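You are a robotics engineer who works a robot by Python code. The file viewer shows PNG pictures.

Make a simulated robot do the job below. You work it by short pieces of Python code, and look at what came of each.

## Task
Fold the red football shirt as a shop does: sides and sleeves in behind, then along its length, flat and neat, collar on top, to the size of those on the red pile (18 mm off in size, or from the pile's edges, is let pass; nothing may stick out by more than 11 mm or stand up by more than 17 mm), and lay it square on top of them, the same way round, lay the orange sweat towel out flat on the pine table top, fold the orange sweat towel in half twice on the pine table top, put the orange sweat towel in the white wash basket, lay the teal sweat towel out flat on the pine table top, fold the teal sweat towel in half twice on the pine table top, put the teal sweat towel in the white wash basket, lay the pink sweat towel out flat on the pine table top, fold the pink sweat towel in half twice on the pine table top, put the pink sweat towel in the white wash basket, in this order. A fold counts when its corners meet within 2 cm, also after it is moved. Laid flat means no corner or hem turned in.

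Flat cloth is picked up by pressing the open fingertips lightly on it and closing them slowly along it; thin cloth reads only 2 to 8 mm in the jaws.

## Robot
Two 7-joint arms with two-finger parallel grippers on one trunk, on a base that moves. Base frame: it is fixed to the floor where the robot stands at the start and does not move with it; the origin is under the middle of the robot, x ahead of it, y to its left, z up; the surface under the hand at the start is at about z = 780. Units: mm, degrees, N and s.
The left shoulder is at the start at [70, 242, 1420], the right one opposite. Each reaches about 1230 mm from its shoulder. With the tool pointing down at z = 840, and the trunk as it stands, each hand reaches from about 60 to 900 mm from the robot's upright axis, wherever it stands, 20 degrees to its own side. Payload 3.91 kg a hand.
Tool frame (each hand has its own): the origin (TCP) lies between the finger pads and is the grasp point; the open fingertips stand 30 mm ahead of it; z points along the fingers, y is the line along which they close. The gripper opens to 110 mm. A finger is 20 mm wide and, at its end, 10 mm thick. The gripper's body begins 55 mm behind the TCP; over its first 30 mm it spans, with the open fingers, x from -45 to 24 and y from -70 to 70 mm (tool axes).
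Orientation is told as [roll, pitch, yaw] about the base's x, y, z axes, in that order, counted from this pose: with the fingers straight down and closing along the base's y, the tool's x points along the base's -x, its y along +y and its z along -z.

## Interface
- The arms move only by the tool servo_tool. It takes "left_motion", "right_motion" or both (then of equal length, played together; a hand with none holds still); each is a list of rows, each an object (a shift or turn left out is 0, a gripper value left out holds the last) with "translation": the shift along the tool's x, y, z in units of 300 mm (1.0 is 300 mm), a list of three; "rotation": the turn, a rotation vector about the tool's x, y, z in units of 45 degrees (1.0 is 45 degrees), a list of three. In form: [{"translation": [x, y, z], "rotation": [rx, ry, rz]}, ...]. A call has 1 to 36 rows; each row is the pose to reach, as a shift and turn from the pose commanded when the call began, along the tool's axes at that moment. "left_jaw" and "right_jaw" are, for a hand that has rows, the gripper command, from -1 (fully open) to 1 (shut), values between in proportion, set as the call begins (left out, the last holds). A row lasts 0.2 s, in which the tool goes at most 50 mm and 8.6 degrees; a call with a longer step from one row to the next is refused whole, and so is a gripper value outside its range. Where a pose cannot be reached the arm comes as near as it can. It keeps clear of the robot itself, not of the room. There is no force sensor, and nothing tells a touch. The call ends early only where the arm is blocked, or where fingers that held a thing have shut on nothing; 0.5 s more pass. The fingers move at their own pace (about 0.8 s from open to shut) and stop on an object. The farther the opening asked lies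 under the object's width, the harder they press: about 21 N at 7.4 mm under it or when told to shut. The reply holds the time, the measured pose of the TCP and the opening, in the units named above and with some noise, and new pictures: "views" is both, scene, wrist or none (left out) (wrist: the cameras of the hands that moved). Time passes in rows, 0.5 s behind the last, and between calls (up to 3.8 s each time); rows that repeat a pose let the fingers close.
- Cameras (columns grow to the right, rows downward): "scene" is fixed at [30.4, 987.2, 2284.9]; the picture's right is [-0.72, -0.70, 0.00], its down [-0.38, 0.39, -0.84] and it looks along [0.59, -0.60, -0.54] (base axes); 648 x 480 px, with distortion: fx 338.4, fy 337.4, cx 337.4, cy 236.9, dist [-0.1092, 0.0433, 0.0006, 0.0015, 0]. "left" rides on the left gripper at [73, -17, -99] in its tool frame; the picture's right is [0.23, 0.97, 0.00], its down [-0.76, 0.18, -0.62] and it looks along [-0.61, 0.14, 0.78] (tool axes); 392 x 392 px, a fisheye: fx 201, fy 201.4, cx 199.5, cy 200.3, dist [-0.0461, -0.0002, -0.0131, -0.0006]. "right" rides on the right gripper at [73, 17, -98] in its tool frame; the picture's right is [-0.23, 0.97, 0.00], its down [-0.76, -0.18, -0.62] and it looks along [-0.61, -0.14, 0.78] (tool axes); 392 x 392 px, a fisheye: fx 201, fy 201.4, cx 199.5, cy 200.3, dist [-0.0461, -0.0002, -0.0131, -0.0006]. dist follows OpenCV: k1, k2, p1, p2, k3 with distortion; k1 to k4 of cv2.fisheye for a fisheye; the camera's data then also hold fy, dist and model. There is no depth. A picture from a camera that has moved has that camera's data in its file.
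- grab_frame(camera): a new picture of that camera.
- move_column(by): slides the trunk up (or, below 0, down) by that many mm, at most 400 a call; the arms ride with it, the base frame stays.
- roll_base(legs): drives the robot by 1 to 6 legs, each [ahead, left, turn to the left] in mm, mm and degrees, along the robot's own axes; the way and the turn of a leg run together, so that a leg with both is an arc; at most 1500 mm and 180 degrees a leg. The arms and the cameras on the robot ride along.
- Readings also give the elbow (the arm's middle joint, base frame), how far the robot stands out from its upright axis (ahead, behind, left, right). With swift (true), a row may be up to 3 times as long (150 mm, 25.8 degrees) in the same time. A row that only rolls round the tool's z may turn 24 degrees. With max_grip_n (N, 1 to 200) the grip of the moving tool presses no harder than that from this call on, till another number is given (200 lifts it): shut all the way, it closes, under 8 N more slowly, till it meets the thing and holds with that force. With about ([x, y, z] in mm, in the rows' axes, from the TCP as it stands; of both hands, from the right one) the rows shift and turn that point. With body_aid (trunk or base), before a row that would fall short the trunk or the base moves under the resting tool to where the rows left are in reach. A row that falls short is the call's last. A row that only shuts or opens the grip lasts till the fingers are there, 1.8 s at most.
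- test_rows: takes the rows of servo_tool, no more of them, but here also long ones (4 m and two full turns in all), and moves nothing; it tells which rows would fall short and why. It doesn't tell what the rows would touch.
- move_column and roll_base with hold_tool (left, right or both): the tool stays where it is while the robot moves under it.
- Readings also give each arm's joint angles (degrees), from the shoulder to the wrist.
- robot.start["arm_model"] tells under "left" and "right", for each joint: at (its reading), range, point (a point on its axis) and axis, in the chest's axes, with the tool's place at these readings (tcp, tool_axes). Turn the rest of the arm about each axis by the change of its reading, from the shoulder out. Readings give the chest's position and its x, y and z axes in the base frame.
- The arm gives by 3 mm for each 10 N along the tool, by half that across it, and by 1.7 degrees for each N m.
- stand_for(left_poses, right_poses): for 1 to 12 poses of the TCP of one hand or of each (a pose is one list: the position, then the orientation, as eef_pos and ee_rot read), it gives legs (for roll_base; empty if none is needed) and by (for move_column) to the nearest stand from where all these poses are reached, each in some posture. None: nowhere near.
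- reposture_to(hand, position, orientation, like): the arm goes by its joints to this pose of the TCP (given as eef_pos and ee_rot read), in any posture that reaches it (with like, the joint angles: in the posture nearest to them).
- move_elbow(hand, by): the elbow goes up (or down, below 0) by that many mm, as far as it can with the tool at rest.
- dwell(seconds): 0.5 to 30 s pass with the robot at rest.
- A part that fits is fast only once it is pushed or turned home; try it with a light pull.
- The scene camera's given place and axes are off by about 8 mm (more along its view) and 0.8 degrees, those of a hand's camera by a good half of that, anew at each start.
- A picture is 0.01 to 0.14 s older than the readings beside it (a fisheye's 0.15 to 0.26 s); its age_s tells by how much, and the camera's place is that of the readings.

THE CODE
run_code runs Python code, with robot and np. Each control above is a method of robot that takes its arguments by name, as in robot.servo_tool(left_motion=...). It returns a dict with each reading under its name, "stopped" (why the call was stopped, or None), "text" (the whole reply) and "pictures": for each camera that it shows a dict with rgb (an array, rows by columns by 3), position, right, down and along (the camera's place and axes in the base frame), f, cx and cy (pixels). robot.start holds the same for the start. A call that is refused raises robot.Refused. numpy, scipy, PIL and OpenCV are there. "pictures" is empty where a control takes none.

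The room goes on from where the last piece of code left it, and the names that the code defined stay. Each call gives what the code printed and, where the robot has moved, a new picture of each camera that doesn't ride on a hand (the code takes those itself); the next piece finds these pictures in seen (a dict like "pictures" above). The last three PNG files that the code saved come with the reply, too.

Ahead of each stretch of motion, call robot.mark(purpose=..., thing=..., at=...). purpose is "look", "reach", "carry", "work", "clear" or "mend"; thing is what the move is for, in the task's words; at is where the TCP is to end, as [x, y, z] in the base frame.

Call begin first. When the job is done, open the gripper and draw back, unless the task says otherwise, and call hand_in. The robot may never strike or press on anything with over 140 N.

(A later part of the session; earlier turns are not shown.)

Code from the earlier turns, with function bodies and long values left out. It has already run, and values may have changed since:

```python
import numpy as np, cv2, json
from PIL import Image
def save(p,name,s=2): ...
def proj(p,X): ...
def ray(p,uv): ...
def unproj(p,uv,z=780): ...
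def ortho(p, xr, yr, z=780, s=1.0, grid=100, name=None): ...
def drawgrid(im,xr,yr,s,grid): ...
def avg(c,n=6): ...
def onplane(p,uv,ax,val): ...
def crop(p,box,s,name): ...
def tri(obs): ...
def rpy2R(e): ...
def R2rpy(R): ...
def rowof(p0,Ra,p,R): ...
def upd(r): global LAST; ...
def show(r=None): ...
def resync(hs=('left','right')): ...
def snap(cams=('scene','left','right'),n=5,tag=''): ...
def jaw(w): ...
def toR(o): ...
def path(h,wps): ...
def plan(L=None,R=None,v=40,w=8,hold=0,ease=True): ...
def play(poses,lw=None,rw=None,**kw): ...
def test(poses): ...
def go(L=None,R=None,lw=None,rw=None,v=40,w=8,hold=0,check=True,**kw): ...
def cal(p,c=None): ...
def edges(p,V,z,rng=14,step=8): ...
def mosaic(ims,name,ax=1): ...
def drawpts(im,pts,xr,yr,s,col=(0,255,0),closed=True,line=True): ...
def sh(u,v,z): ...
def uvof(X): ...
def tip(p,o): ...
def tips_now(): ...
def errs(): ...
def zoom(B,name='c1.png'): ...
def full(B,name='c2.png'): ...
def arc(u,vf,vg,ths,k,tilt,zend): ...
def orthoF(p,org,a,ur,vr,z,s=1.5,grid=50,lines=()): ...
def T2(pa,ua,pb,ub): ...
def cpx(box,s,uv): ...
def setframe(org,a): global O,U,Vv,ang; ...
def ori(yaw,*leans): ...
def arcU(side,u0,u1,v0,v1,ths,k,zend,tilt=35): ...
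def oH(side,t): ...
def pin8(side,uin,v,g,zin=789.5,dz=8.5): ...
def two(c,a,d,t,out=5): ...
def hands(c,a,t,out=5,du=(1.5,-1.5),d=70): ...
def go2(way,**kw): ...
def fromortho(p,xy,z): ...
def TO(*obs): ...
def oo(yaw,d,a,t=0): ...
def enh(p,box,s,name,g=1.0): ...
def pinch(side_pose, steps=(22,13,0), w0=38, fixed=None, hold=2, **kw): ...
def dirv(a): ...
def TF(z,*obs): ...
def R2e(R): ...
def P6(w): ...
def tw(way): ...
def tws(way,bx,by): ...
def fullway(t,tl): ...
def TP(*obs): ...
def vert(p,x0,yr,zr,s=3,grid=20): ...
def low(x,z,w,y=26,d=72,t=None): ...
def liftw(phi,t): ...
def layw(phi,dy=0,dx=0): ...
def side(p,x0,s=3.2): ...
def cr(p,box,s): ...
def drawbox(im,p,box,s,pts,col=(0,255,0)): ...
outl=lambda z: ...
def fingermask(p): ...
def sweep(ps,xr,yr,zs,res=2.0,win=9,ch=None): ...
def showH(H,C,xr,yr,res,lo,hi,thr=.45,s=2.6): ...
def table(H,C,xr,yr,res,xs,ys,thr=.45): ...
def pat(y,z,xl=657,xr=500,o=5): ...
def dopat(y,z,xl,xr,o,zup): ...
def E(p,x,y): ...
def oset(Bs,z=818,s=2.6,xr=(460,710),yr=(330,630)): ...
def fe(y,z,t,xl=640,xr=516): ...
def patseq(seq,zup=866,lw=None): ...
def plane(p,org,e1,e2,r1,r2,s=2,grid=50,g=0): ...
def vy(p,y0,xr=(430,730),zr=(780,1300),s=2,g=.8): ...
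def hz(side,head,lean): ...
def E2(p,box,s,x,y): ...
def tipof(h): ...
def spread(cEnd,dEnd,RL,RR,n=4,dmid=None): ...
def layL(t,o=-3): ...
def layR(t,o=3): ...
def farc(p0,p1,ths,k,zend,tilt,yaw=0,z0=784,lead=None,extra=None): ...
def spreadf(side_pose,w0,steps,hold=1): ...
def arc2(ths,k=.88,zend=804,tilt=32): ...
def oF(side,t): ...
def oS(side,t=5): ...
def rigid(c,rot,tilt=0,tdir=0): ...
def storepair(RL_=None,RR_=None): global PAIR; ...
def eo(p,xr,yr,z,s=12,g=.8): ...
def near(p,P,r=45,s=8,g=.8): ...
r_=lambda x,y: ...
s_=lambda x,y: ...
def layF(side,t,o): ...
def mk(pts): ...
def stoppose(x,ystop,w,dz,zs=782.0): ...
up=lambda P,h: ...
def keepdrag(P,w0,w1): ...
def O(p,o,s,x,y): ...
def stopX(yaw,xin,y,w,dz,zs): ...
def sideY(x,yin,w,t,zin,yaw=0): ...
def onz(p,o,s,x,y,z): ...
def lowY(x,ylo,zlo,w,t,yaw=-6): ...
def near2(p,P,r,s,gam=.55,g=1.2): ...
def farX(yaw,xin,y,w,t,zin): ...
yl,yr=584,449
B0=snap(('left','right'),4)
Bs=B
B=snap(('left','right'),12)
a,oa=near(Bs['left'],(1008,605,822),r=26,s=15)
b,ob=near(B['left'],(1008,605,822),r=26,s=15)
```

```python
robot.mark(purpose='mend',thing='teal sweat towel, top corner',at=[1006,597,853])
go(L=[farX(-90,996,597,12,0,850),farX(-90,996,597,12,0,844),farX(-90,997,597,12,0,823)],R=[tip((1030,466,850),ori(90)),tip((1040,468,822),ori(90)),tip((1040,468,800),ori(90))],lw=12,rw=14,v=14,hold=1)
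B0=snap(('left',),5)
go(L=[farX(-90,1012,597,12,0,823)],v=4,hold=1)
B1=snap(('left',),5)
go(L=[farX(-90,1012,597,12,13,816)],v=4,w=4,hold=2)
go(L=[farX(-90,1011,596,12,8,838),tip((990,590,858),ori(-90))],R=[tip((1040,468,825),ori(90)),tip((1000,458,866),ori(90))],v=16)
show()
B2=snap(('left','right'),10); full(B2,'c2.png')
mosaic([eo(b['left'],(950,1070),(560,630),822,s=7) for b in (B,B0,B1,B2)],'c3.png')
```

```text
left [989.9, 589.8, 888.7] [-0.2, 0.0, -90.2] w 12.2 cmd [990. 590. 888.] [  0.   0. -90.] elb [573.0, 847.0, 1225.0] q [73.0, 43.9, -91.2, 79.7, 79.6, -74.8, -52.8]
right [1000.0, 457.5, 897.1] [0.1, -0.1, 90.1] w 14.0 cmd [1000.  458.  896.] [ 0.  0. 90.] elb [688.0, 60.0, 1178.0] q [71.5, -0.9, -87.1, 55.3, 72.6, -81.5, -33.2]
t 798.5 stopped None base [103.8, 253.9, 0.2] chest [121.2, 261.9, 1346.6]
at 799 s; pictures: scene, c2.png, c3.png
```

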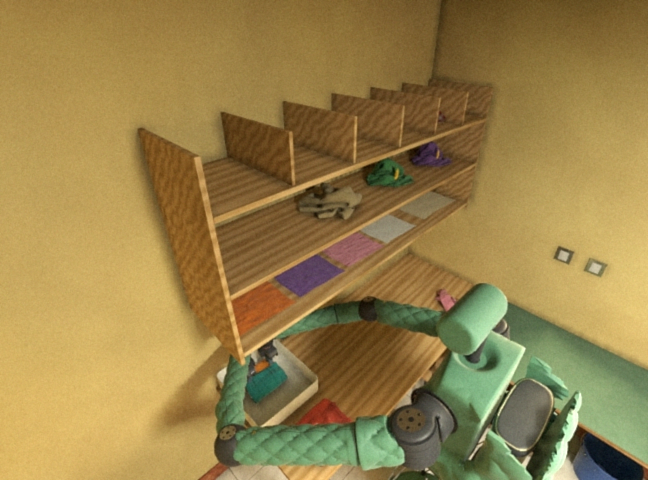

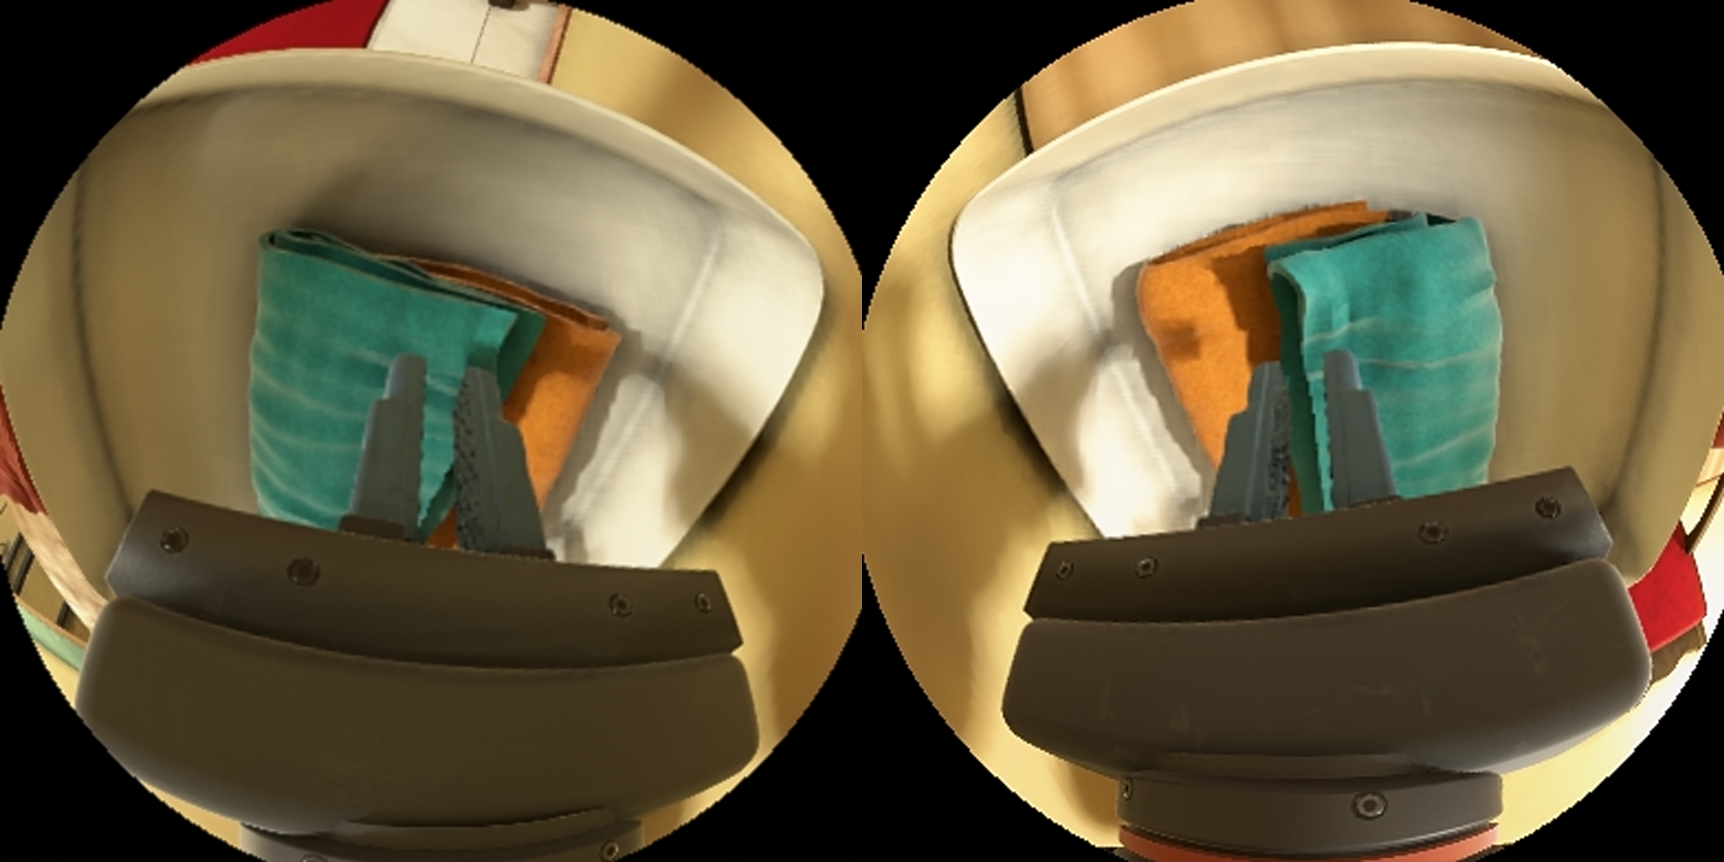

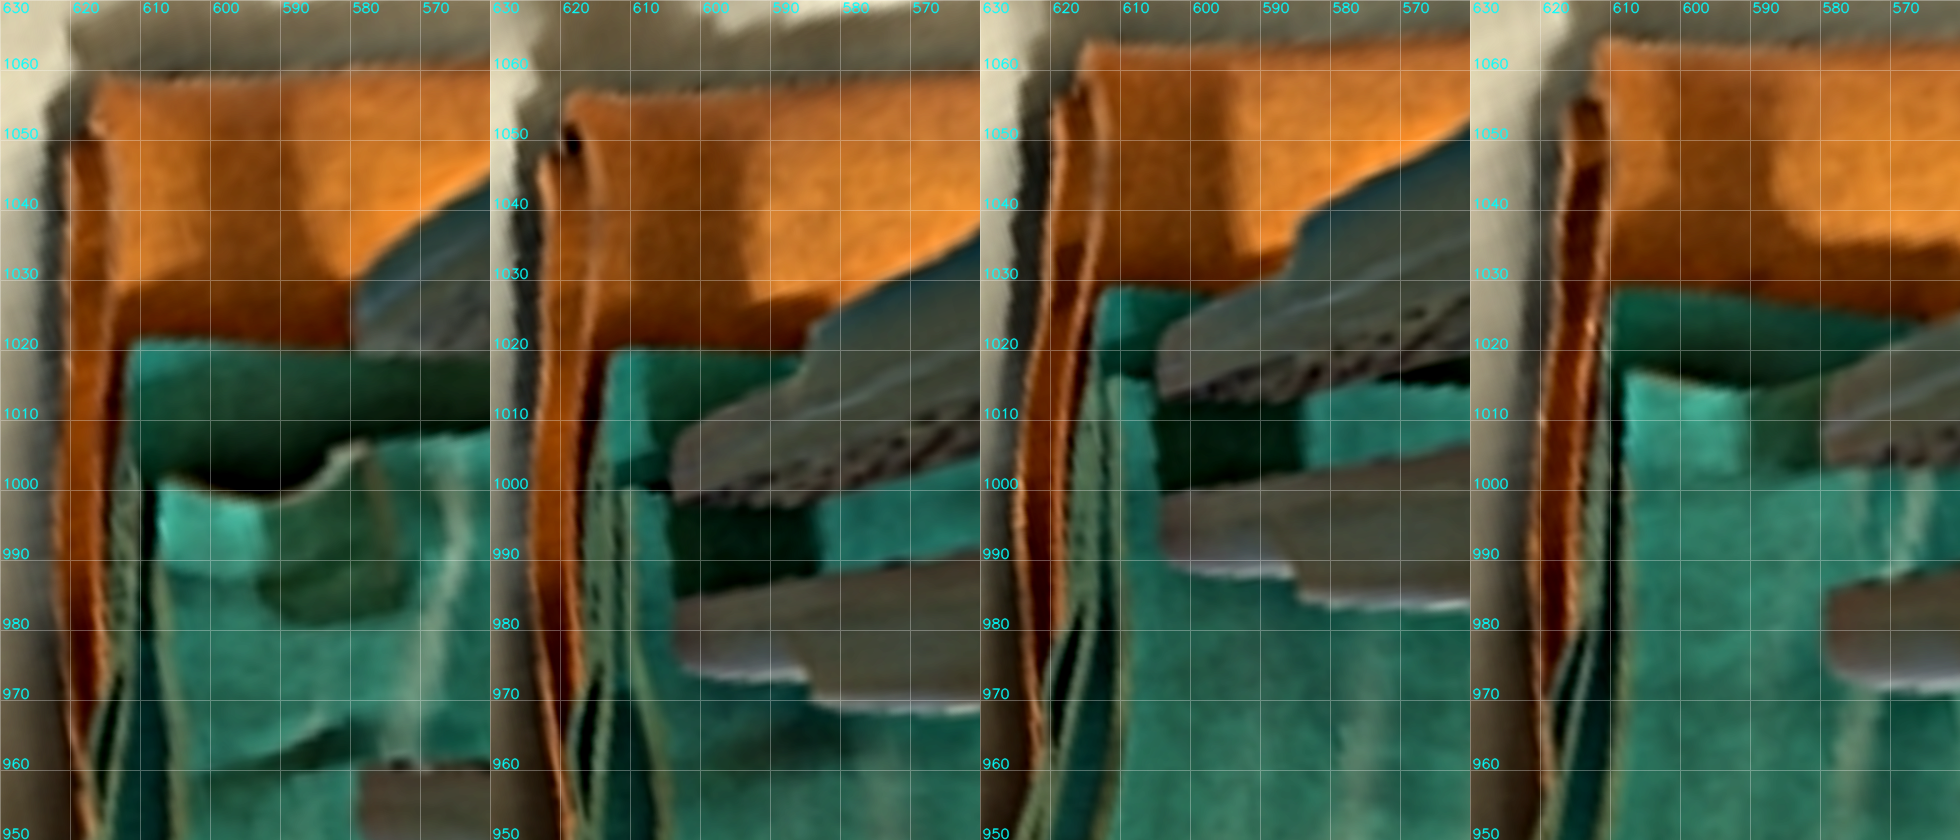

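```python
robot.mark(purpose='look',thing='teal sweat towel, corners',at=[990,600,890])
go(L=[tip((990,580,864),ori(-90,(90,40)))],lw=50,v=20,w=8)
Bs=snap(('left',),14); show()
Image.fromarray(plane(Bs['left'],[0,612,0],[1,0,0],[0,0,1],(890,1080),(780,850),8,grid=10,g=.8)).save('c3.png')
a,oa=near(Bs['left'],(1018,607,820),r=24,s=16); b,ob=near(B2['left'],(1018,607,820),r=24,s=16); mosaic([a,b],'c1.png'); print(oa,ob)
```

```text
left [990.0, 599.3, 887.8] [0.0, -39.8, -90.0] w 50.2 cmd [990.  599.3 887. ] [ -0. -40. -90.] elb [518.0, 876.0, 1161.0] q [59.8, 47.8, -73.4, 72.3, 112.6, -65.6, -79.9]
right [1000.2, 457.5, 896.9] [0.1, -0.1, 90.1] w 14.0 cmd [1000.  458.  896.] [ 0.  0. 90.] elb [688.0, 59.0, 1178.0] q [71.5, -0.8, -87.0, 55.3, 72.6, -81.5, -33.3]
t 800.2 stopped None base [103.8, 253.9, 0.2] chest [121.0, 262.8, 1346.5]
(228, 91) (211, 118)
at 800 s; pictures: scene, c3.png, c1.png
```

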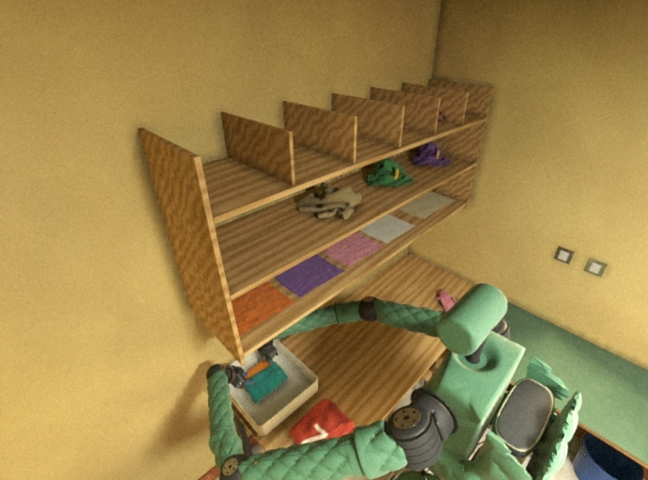

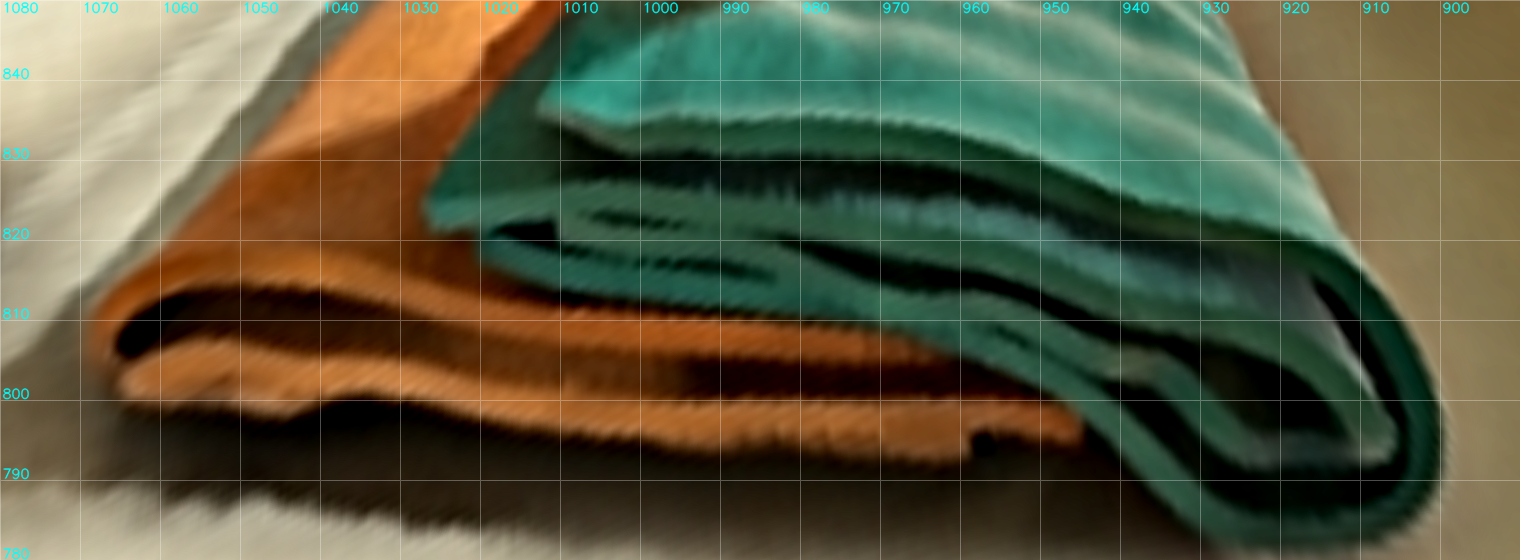

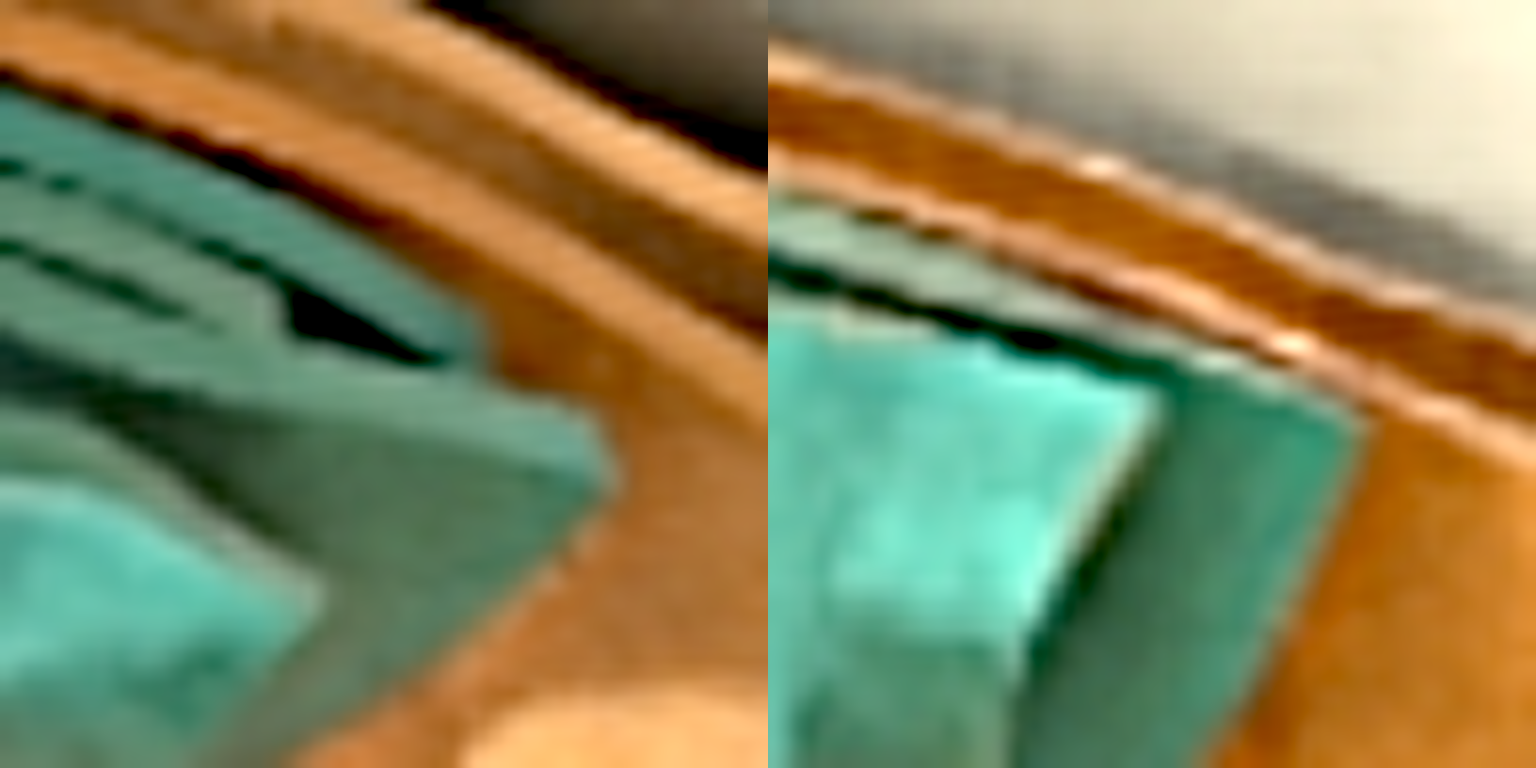

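```python
robot.mark(purpose='clear',thing='white wash basket',at=[660,450,1000])
go(L=[tip((960,570,915),ori(-90,(90,25))),tip((800,520,965),ori(-90,(90,20))),tip((640,440,985),ori(-90,(90,25)))],
   R=[tip((960,440,920),ori(90)),tip((800,280,950),ori(80)),tip((640,-20,950),ori(60))],lw=50,rw=38,v=45,w=8)
show()
robot.mark(purpose='reach',thing='pink sweat towel',at=[590,-590,960])
r=upd(robot.roll_base(legs=[[-38,-274,0]])); print(r['stopped']); resync(); show()
go(R=[tip((595,-450,945),ori(50)),tip((590,-590,930),ori(40))],v=45,w=8)
show()
B=snap(('right','scene'),8); full(B,'c2.png')
Image.fromarray(eo(B['right'],(440,780),(-820,-480),790,s=3.5)).save('c3.png')
```

```text
left [639.4, 451.9, 1013.2] [0.0, -24.7, -90.0] w 50.2 cmd [ 640.   452.7 1012.2] [ -0. -25. -90.] elb [410.0, 977.0, 1245.0] q [65.6, 65.8, -83.8, 133.2, 81.5, -62.3, -25.2]
right [640.0, -21.3, 980.1] [-0.1, -0.2, 60.0] w 38.1 cmd [640. -20. 980.] [ 0.  0. 60.] elb [408.0, -464.1, 1244.0] q [65.7, 65.9, -85.9, 132.5, 69.9, -83.0, 7.4]
t 804.6 stopped None base [103.8, 253.9, 0.2] chest [115.0, 256.8, 1345.9]
None
left [601.3, 181.6, 1012.2] [-0.1, -24.9, -90.0] w 50.2 cmd [ 601.3  181.6 1012.2] [ -0.1 -24.9 -90. ] elb [371.0, 705.0, 1244.9] q [65.5, 65.9, -83.8, 133.1, 81.7, -62.1, -25.4]
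right [601.0, -291.3, 980.2] [-0.2, -0.2, 60.0] w 38.1 cmd [ 601.  -291.3  980.2] [-0.2 -0.2 60. ] elb [370.0, -737.0, 1244.0] q [65.6, 65.8, -85.9, 132.5, 69.8, -83.1, 7.5]
t 806.9 stopped None base [67.9, -13.0, -0.0] chest [76.3, -13.4, 1345.9]
left [601.5, 179.6, 1012.8] [-0.1, -24.8, -90.0] w 50.2 cmd [ 601.3  181.6 1012.2] [ -0.1 -24.9 -90. ] elb [371.0, 705.0, 1244.9] q [65.5, 65.8, -83.8, 132.9, 81.9, -62.1, -25.7]
right [590.1, -592.4, 958.4] [0.2, -0.2, 40.0] w 38.1 cmd [ 590. -590.  960.] [ 0.  0. 40.] elb [165.0, -799.0, 1335.0] q [58.6, 90.6, -82.1, 119.3, 78.2, -69.1, -9.2]
t 809.0 stopped None base [68.0, -12.7, -0.0] chest [74.8, -16.9, 1345.9]
at 809 s; pictures: scene, c2.png, c3.png
```

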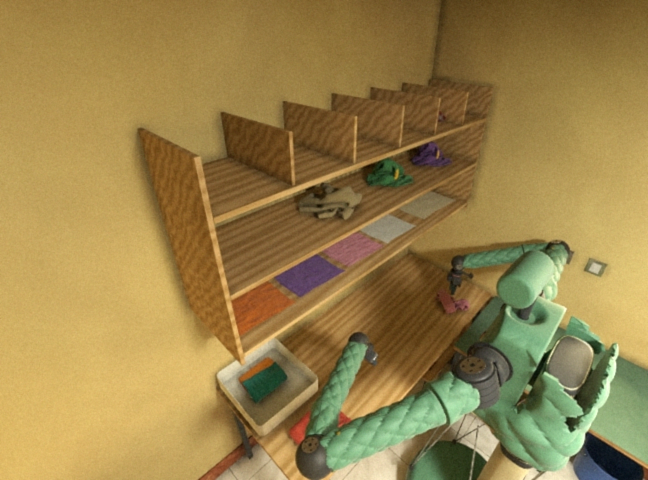

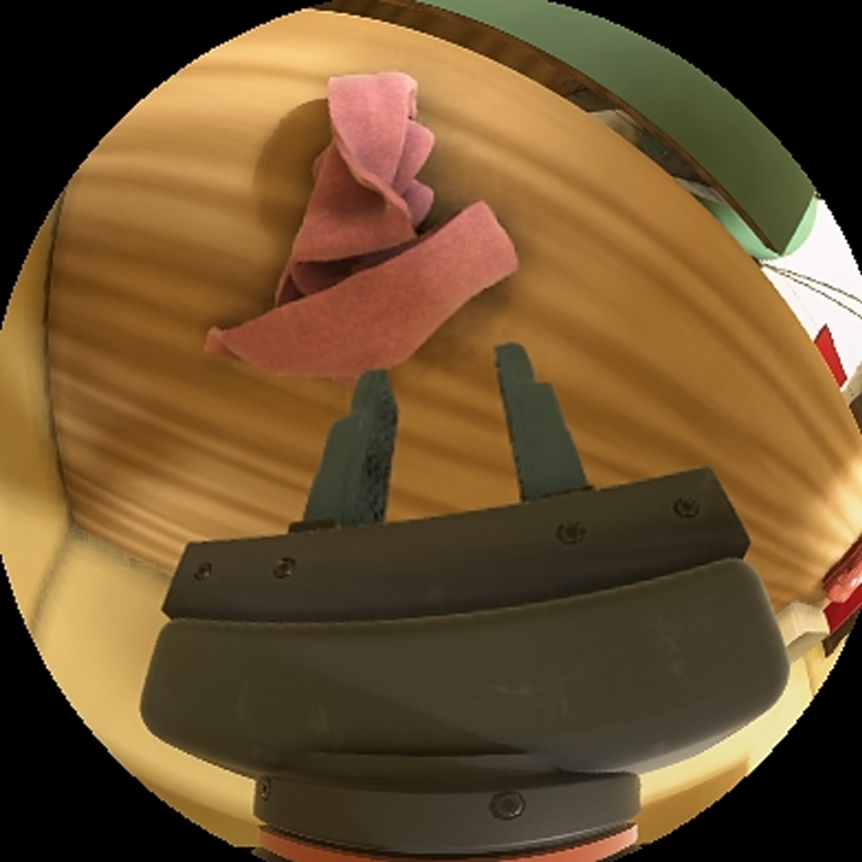

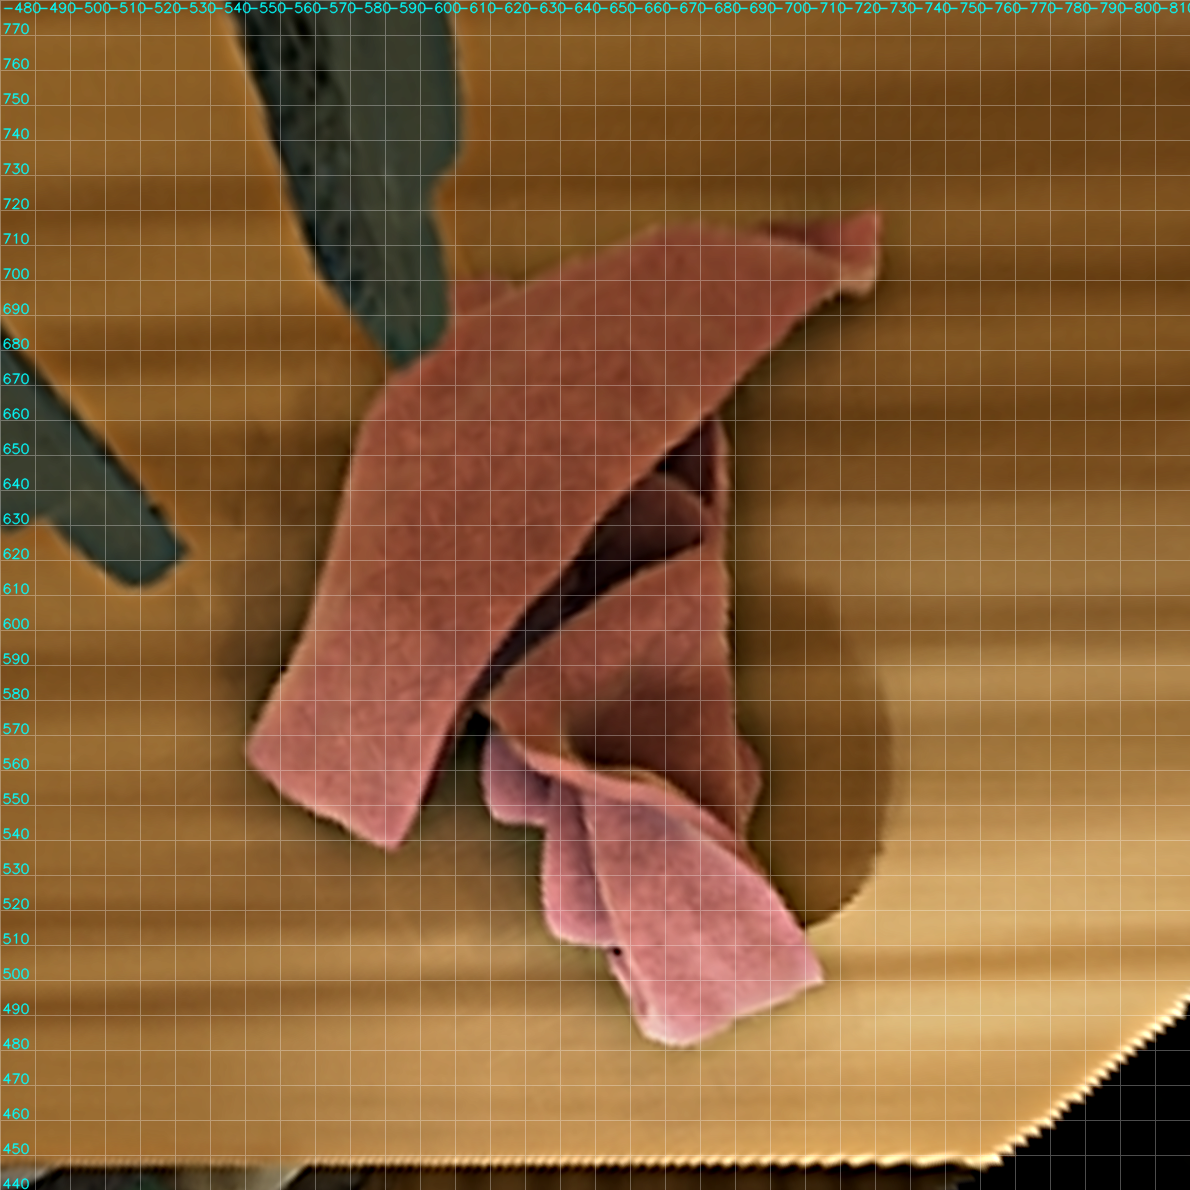

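```python
BA=snap(('right',),14)['right']
ims=[]; offs=[]
for P in [(705,-715,790),(695,-610,786),(555,-565,795),(500,-695,800)]:
    a,o=near(BA,P,r=26,s=13); ims.append(a); offs.append(o)
Image.fromarray(np.concatenate([np.concatenate(ims[:2],1),np.concatenate(ims[2:],1)],0)).save('c1.png'); print(offs,BA['position'])
```

```text
[(75, 128), (134, 146), (204, 85), (135, 11)] [ 522.5 -626.7 1056.4]
at 809 s; pictures: c1.png
```

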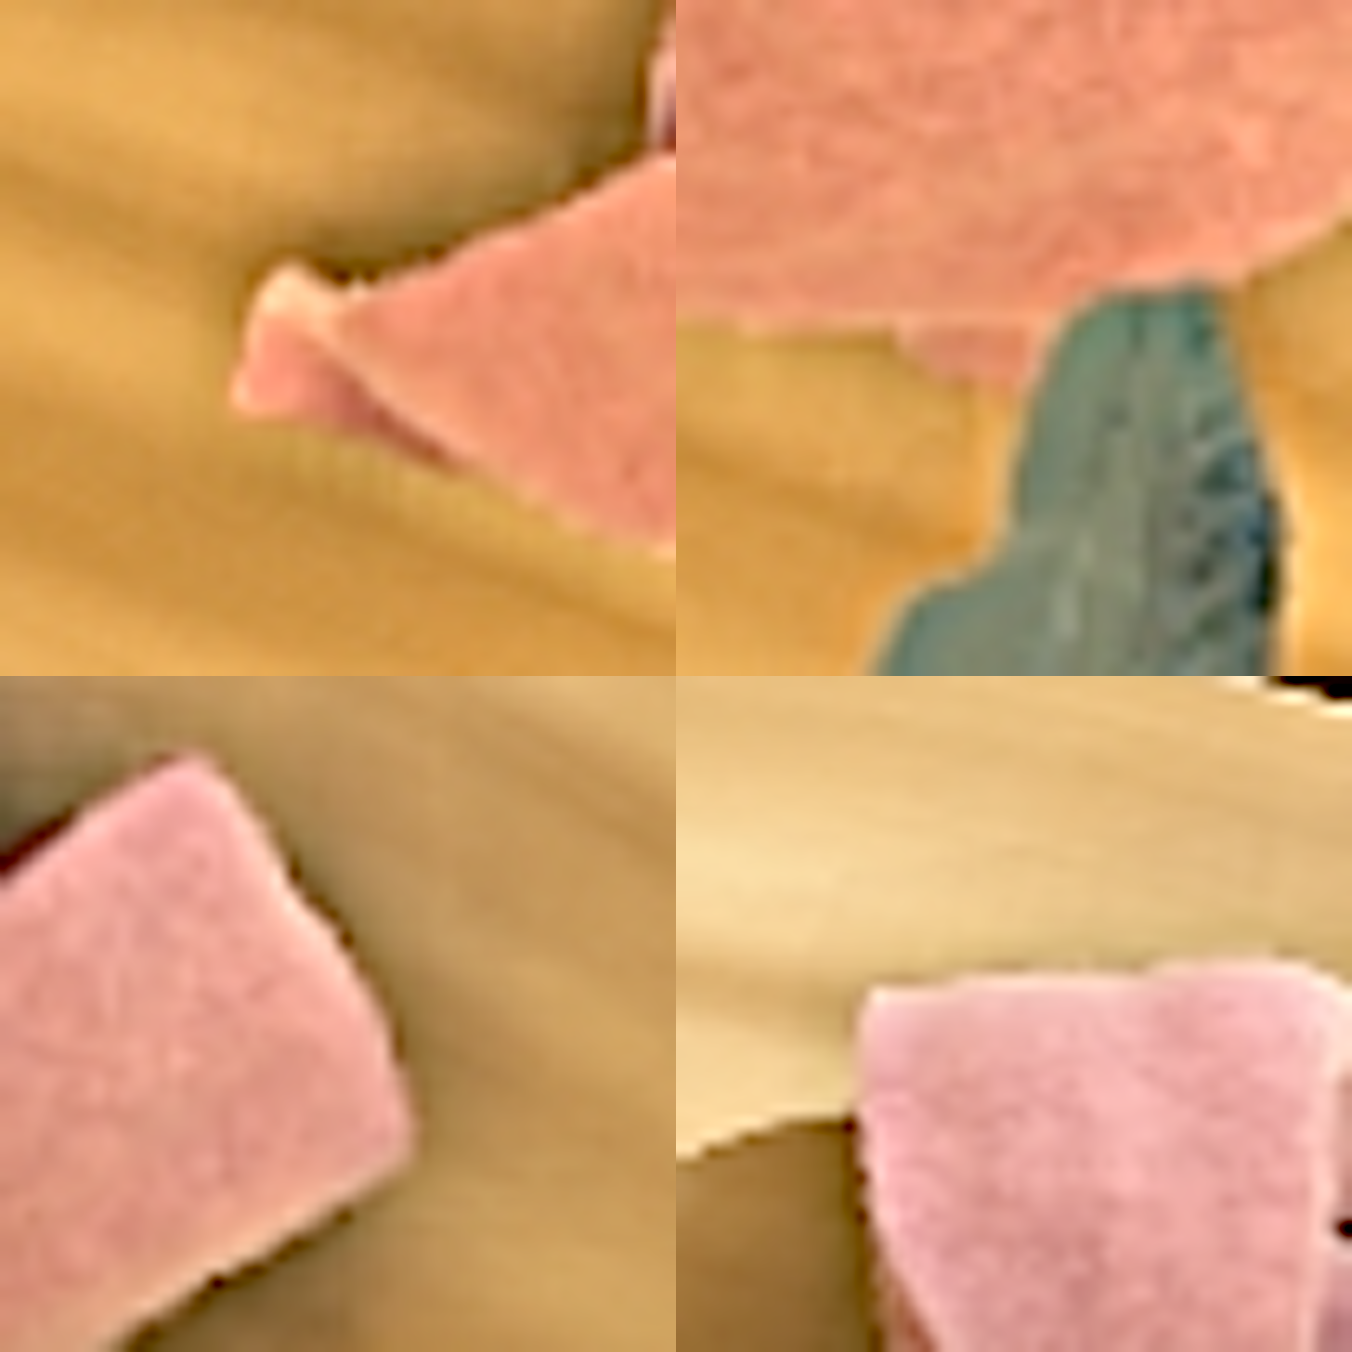

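```python
go(R=[tip((660,-660,900),ori(65)),tip((705,-690,862),ori(95))],v=35,w=8)
show()
BB=snap(('right',),14)['right']
Image.fromarray(cv2.resize(BB['rgb'],None,fx=2.4,fy=2.4,interpolation=cv2.INTER_CUBIC)).save('c2.png')
a,oa=near(BB,(700,-715,790),r=40,s=12); Image.fromarray(a).save('c1.png'); print(oa)
Image.fromarray(eo(BB,(620,760),(-780,-580),787,s=6)).save('c3.png')
```

```text
left [601.3, 179.4, 1013.0] [0.0, -24.8, -90.0] w 50.2 cmd [ 601.3  181.6 1012.2] [ -0.1 -24.9 -90. ] elb [370.0, 706.0, 1245.0] q [65.5, 65.9, -83.8, 133.1, 81.8, -62.0, -25.6]
right [705.1, -691.7, 890.2] [0.2, -0.2, 95.2] w 38.1 cmd [ 705. -690.  892.] [ 0.  0. 95.] elb [250.0, -785.0, 1288.0] q [61.6, 80.2, -85.9, 95.4, 82.7, -66.5, -78.8]
t 811.1 stopped None base [68.0, -12.7, -0.0] chest [76.0, -17.5, 1346.3]
(161, 77)
at 811 s; pictures: scene, c2.png, c1.png, c3.png
```

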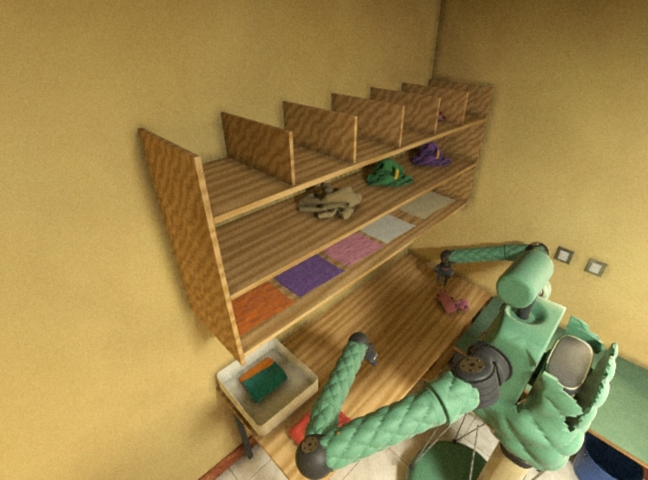

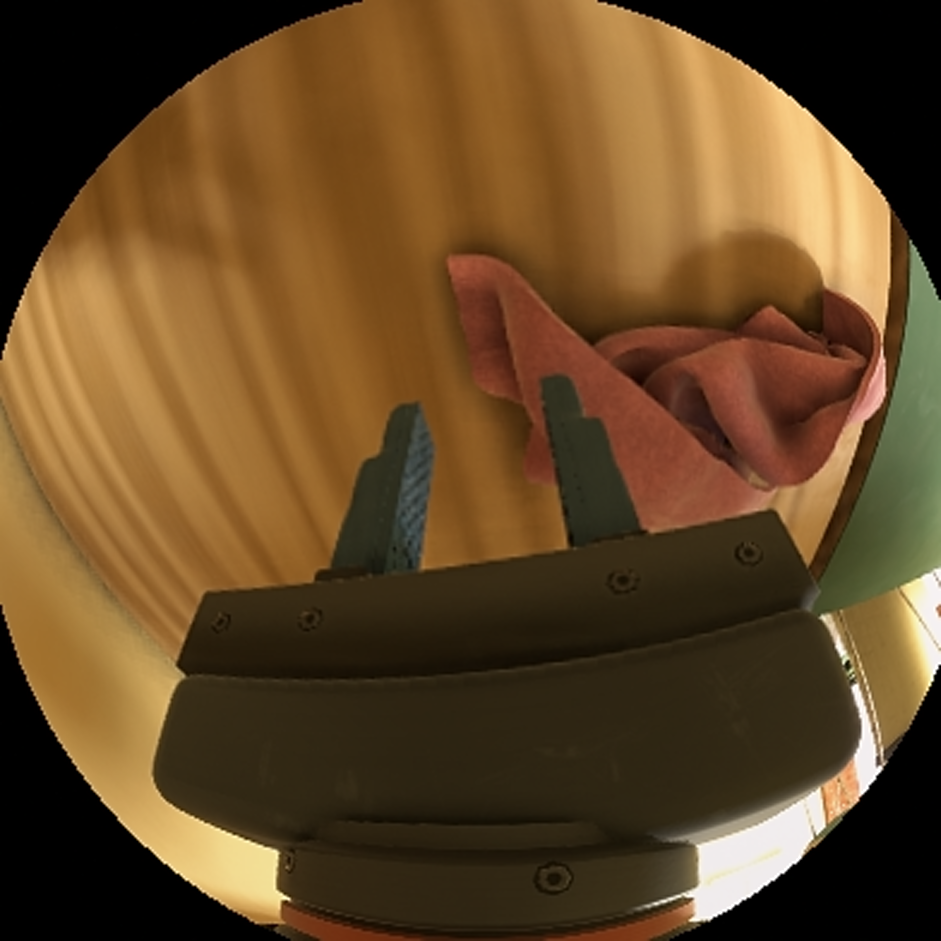

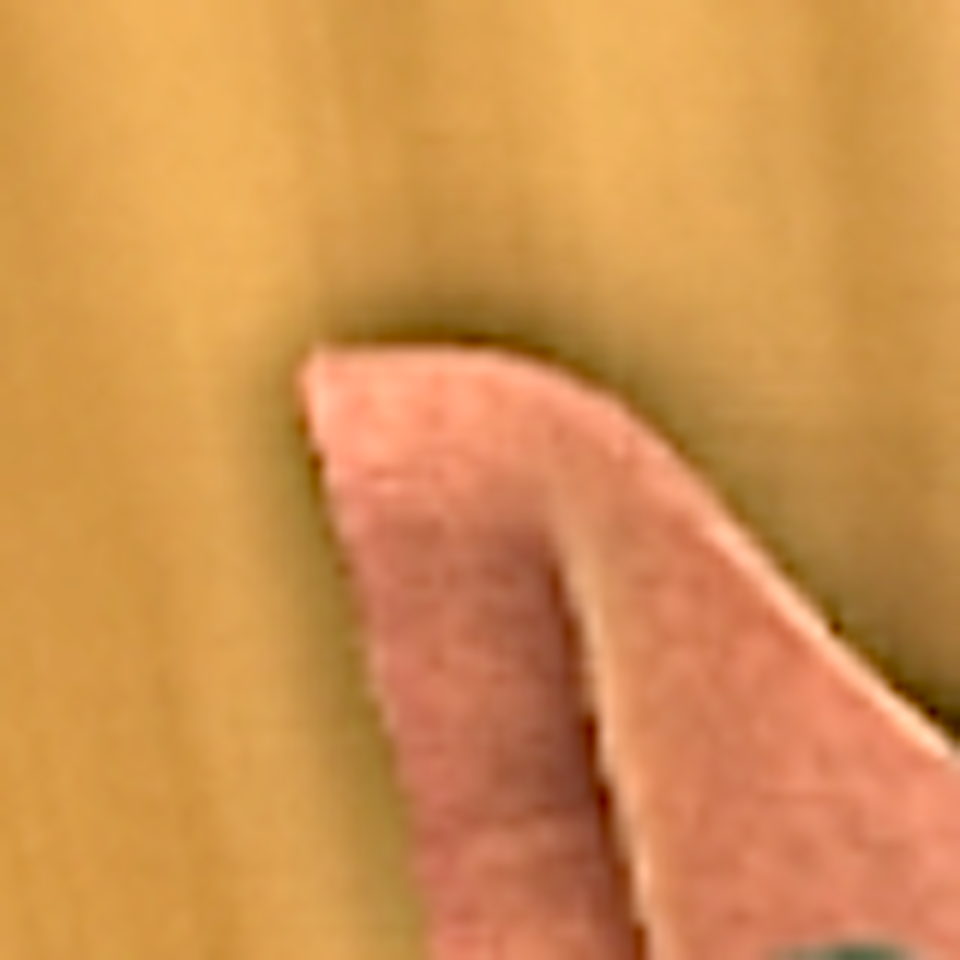

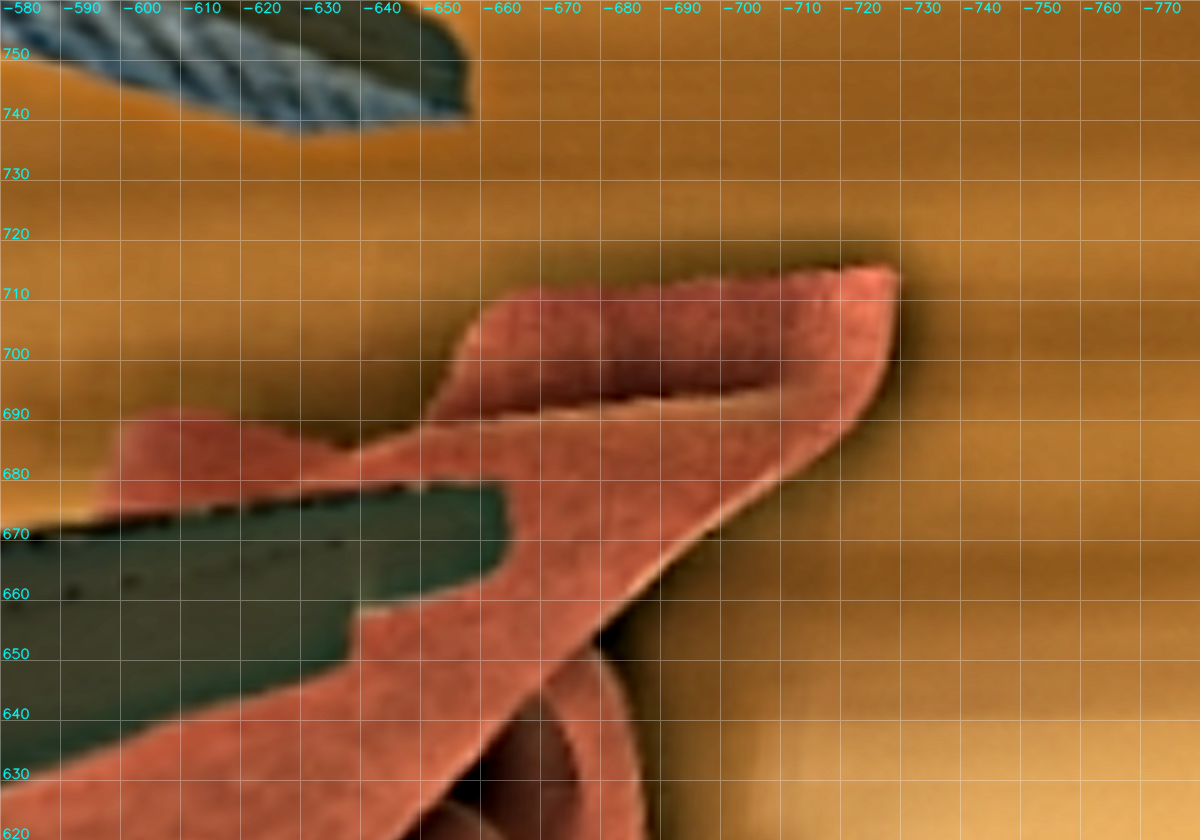

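```python
print('tip',TP(O(BA,offs[0],13,236,408),O(BB,oa,12,312,355)))
print('knee',TP(O(BA,offs[0],13,290,265),O(BB,oa,12,600,400)))
a,o=near2(BB,(705,-715,790),22,20,1.0,1.5); Image.fromarray(a).save('c1.png')
b,ob=near(BB,(690,-640,790),r=30,s=14); Image.fromarray(b).save('c3.png')
```

```text
tip (array([ 714.7, -729.7,  795.2]), np.float64(1.3))
knee (array([ 690.5, -724.4,  798.5]), np.float64(0.3))
at 811 s; pictures: c1.png, c3.png
```

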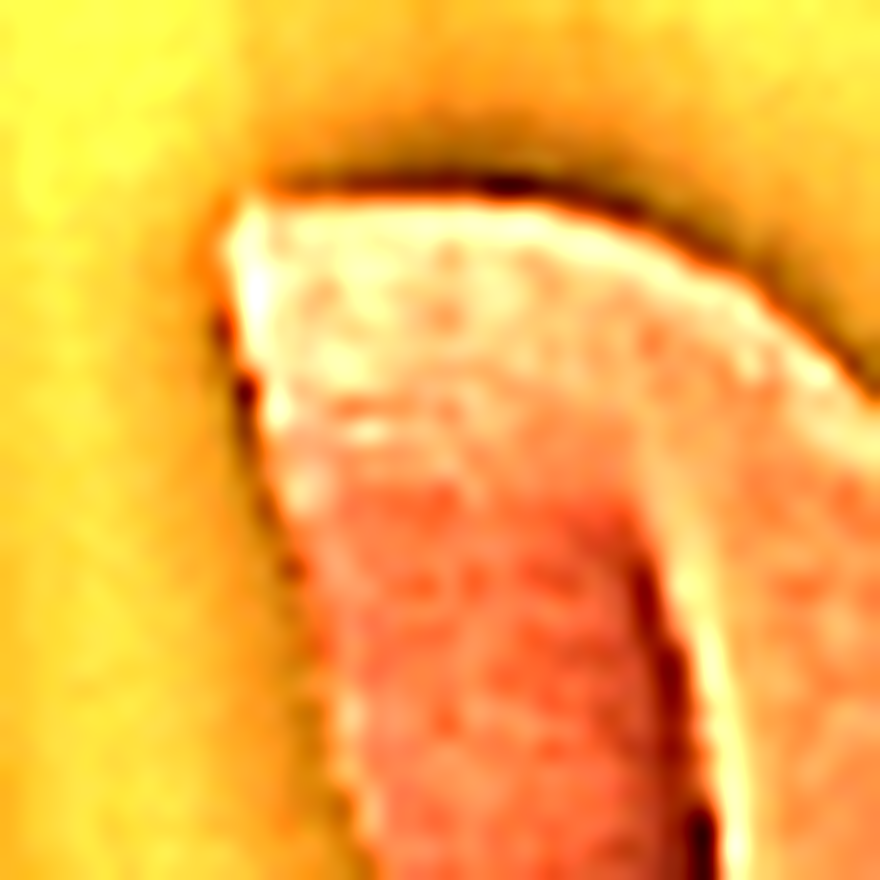

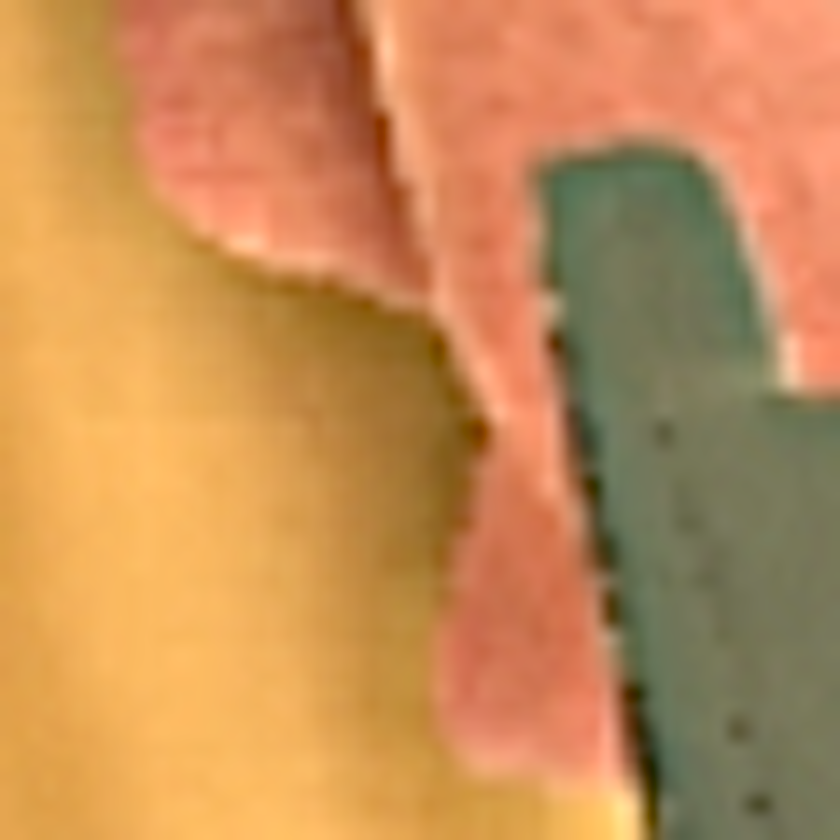

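```python
a,oa2=near(BB,(560,-680,800),r=48,s=10); b,ob2=near(BA,(560,-680,800),r=48,s=10); mosaic([a,b],'c1.png'); print(oa2,ob2)
S=snap(('scene',),20)['scene']; c,oc=near(S,(600,-650,800),r=22,s=20); Image.fromarray(c).save('c3.png')
```

```text
(272, 97) (103, 31)
at 811 s; pictures: c1.png, c3.png
```

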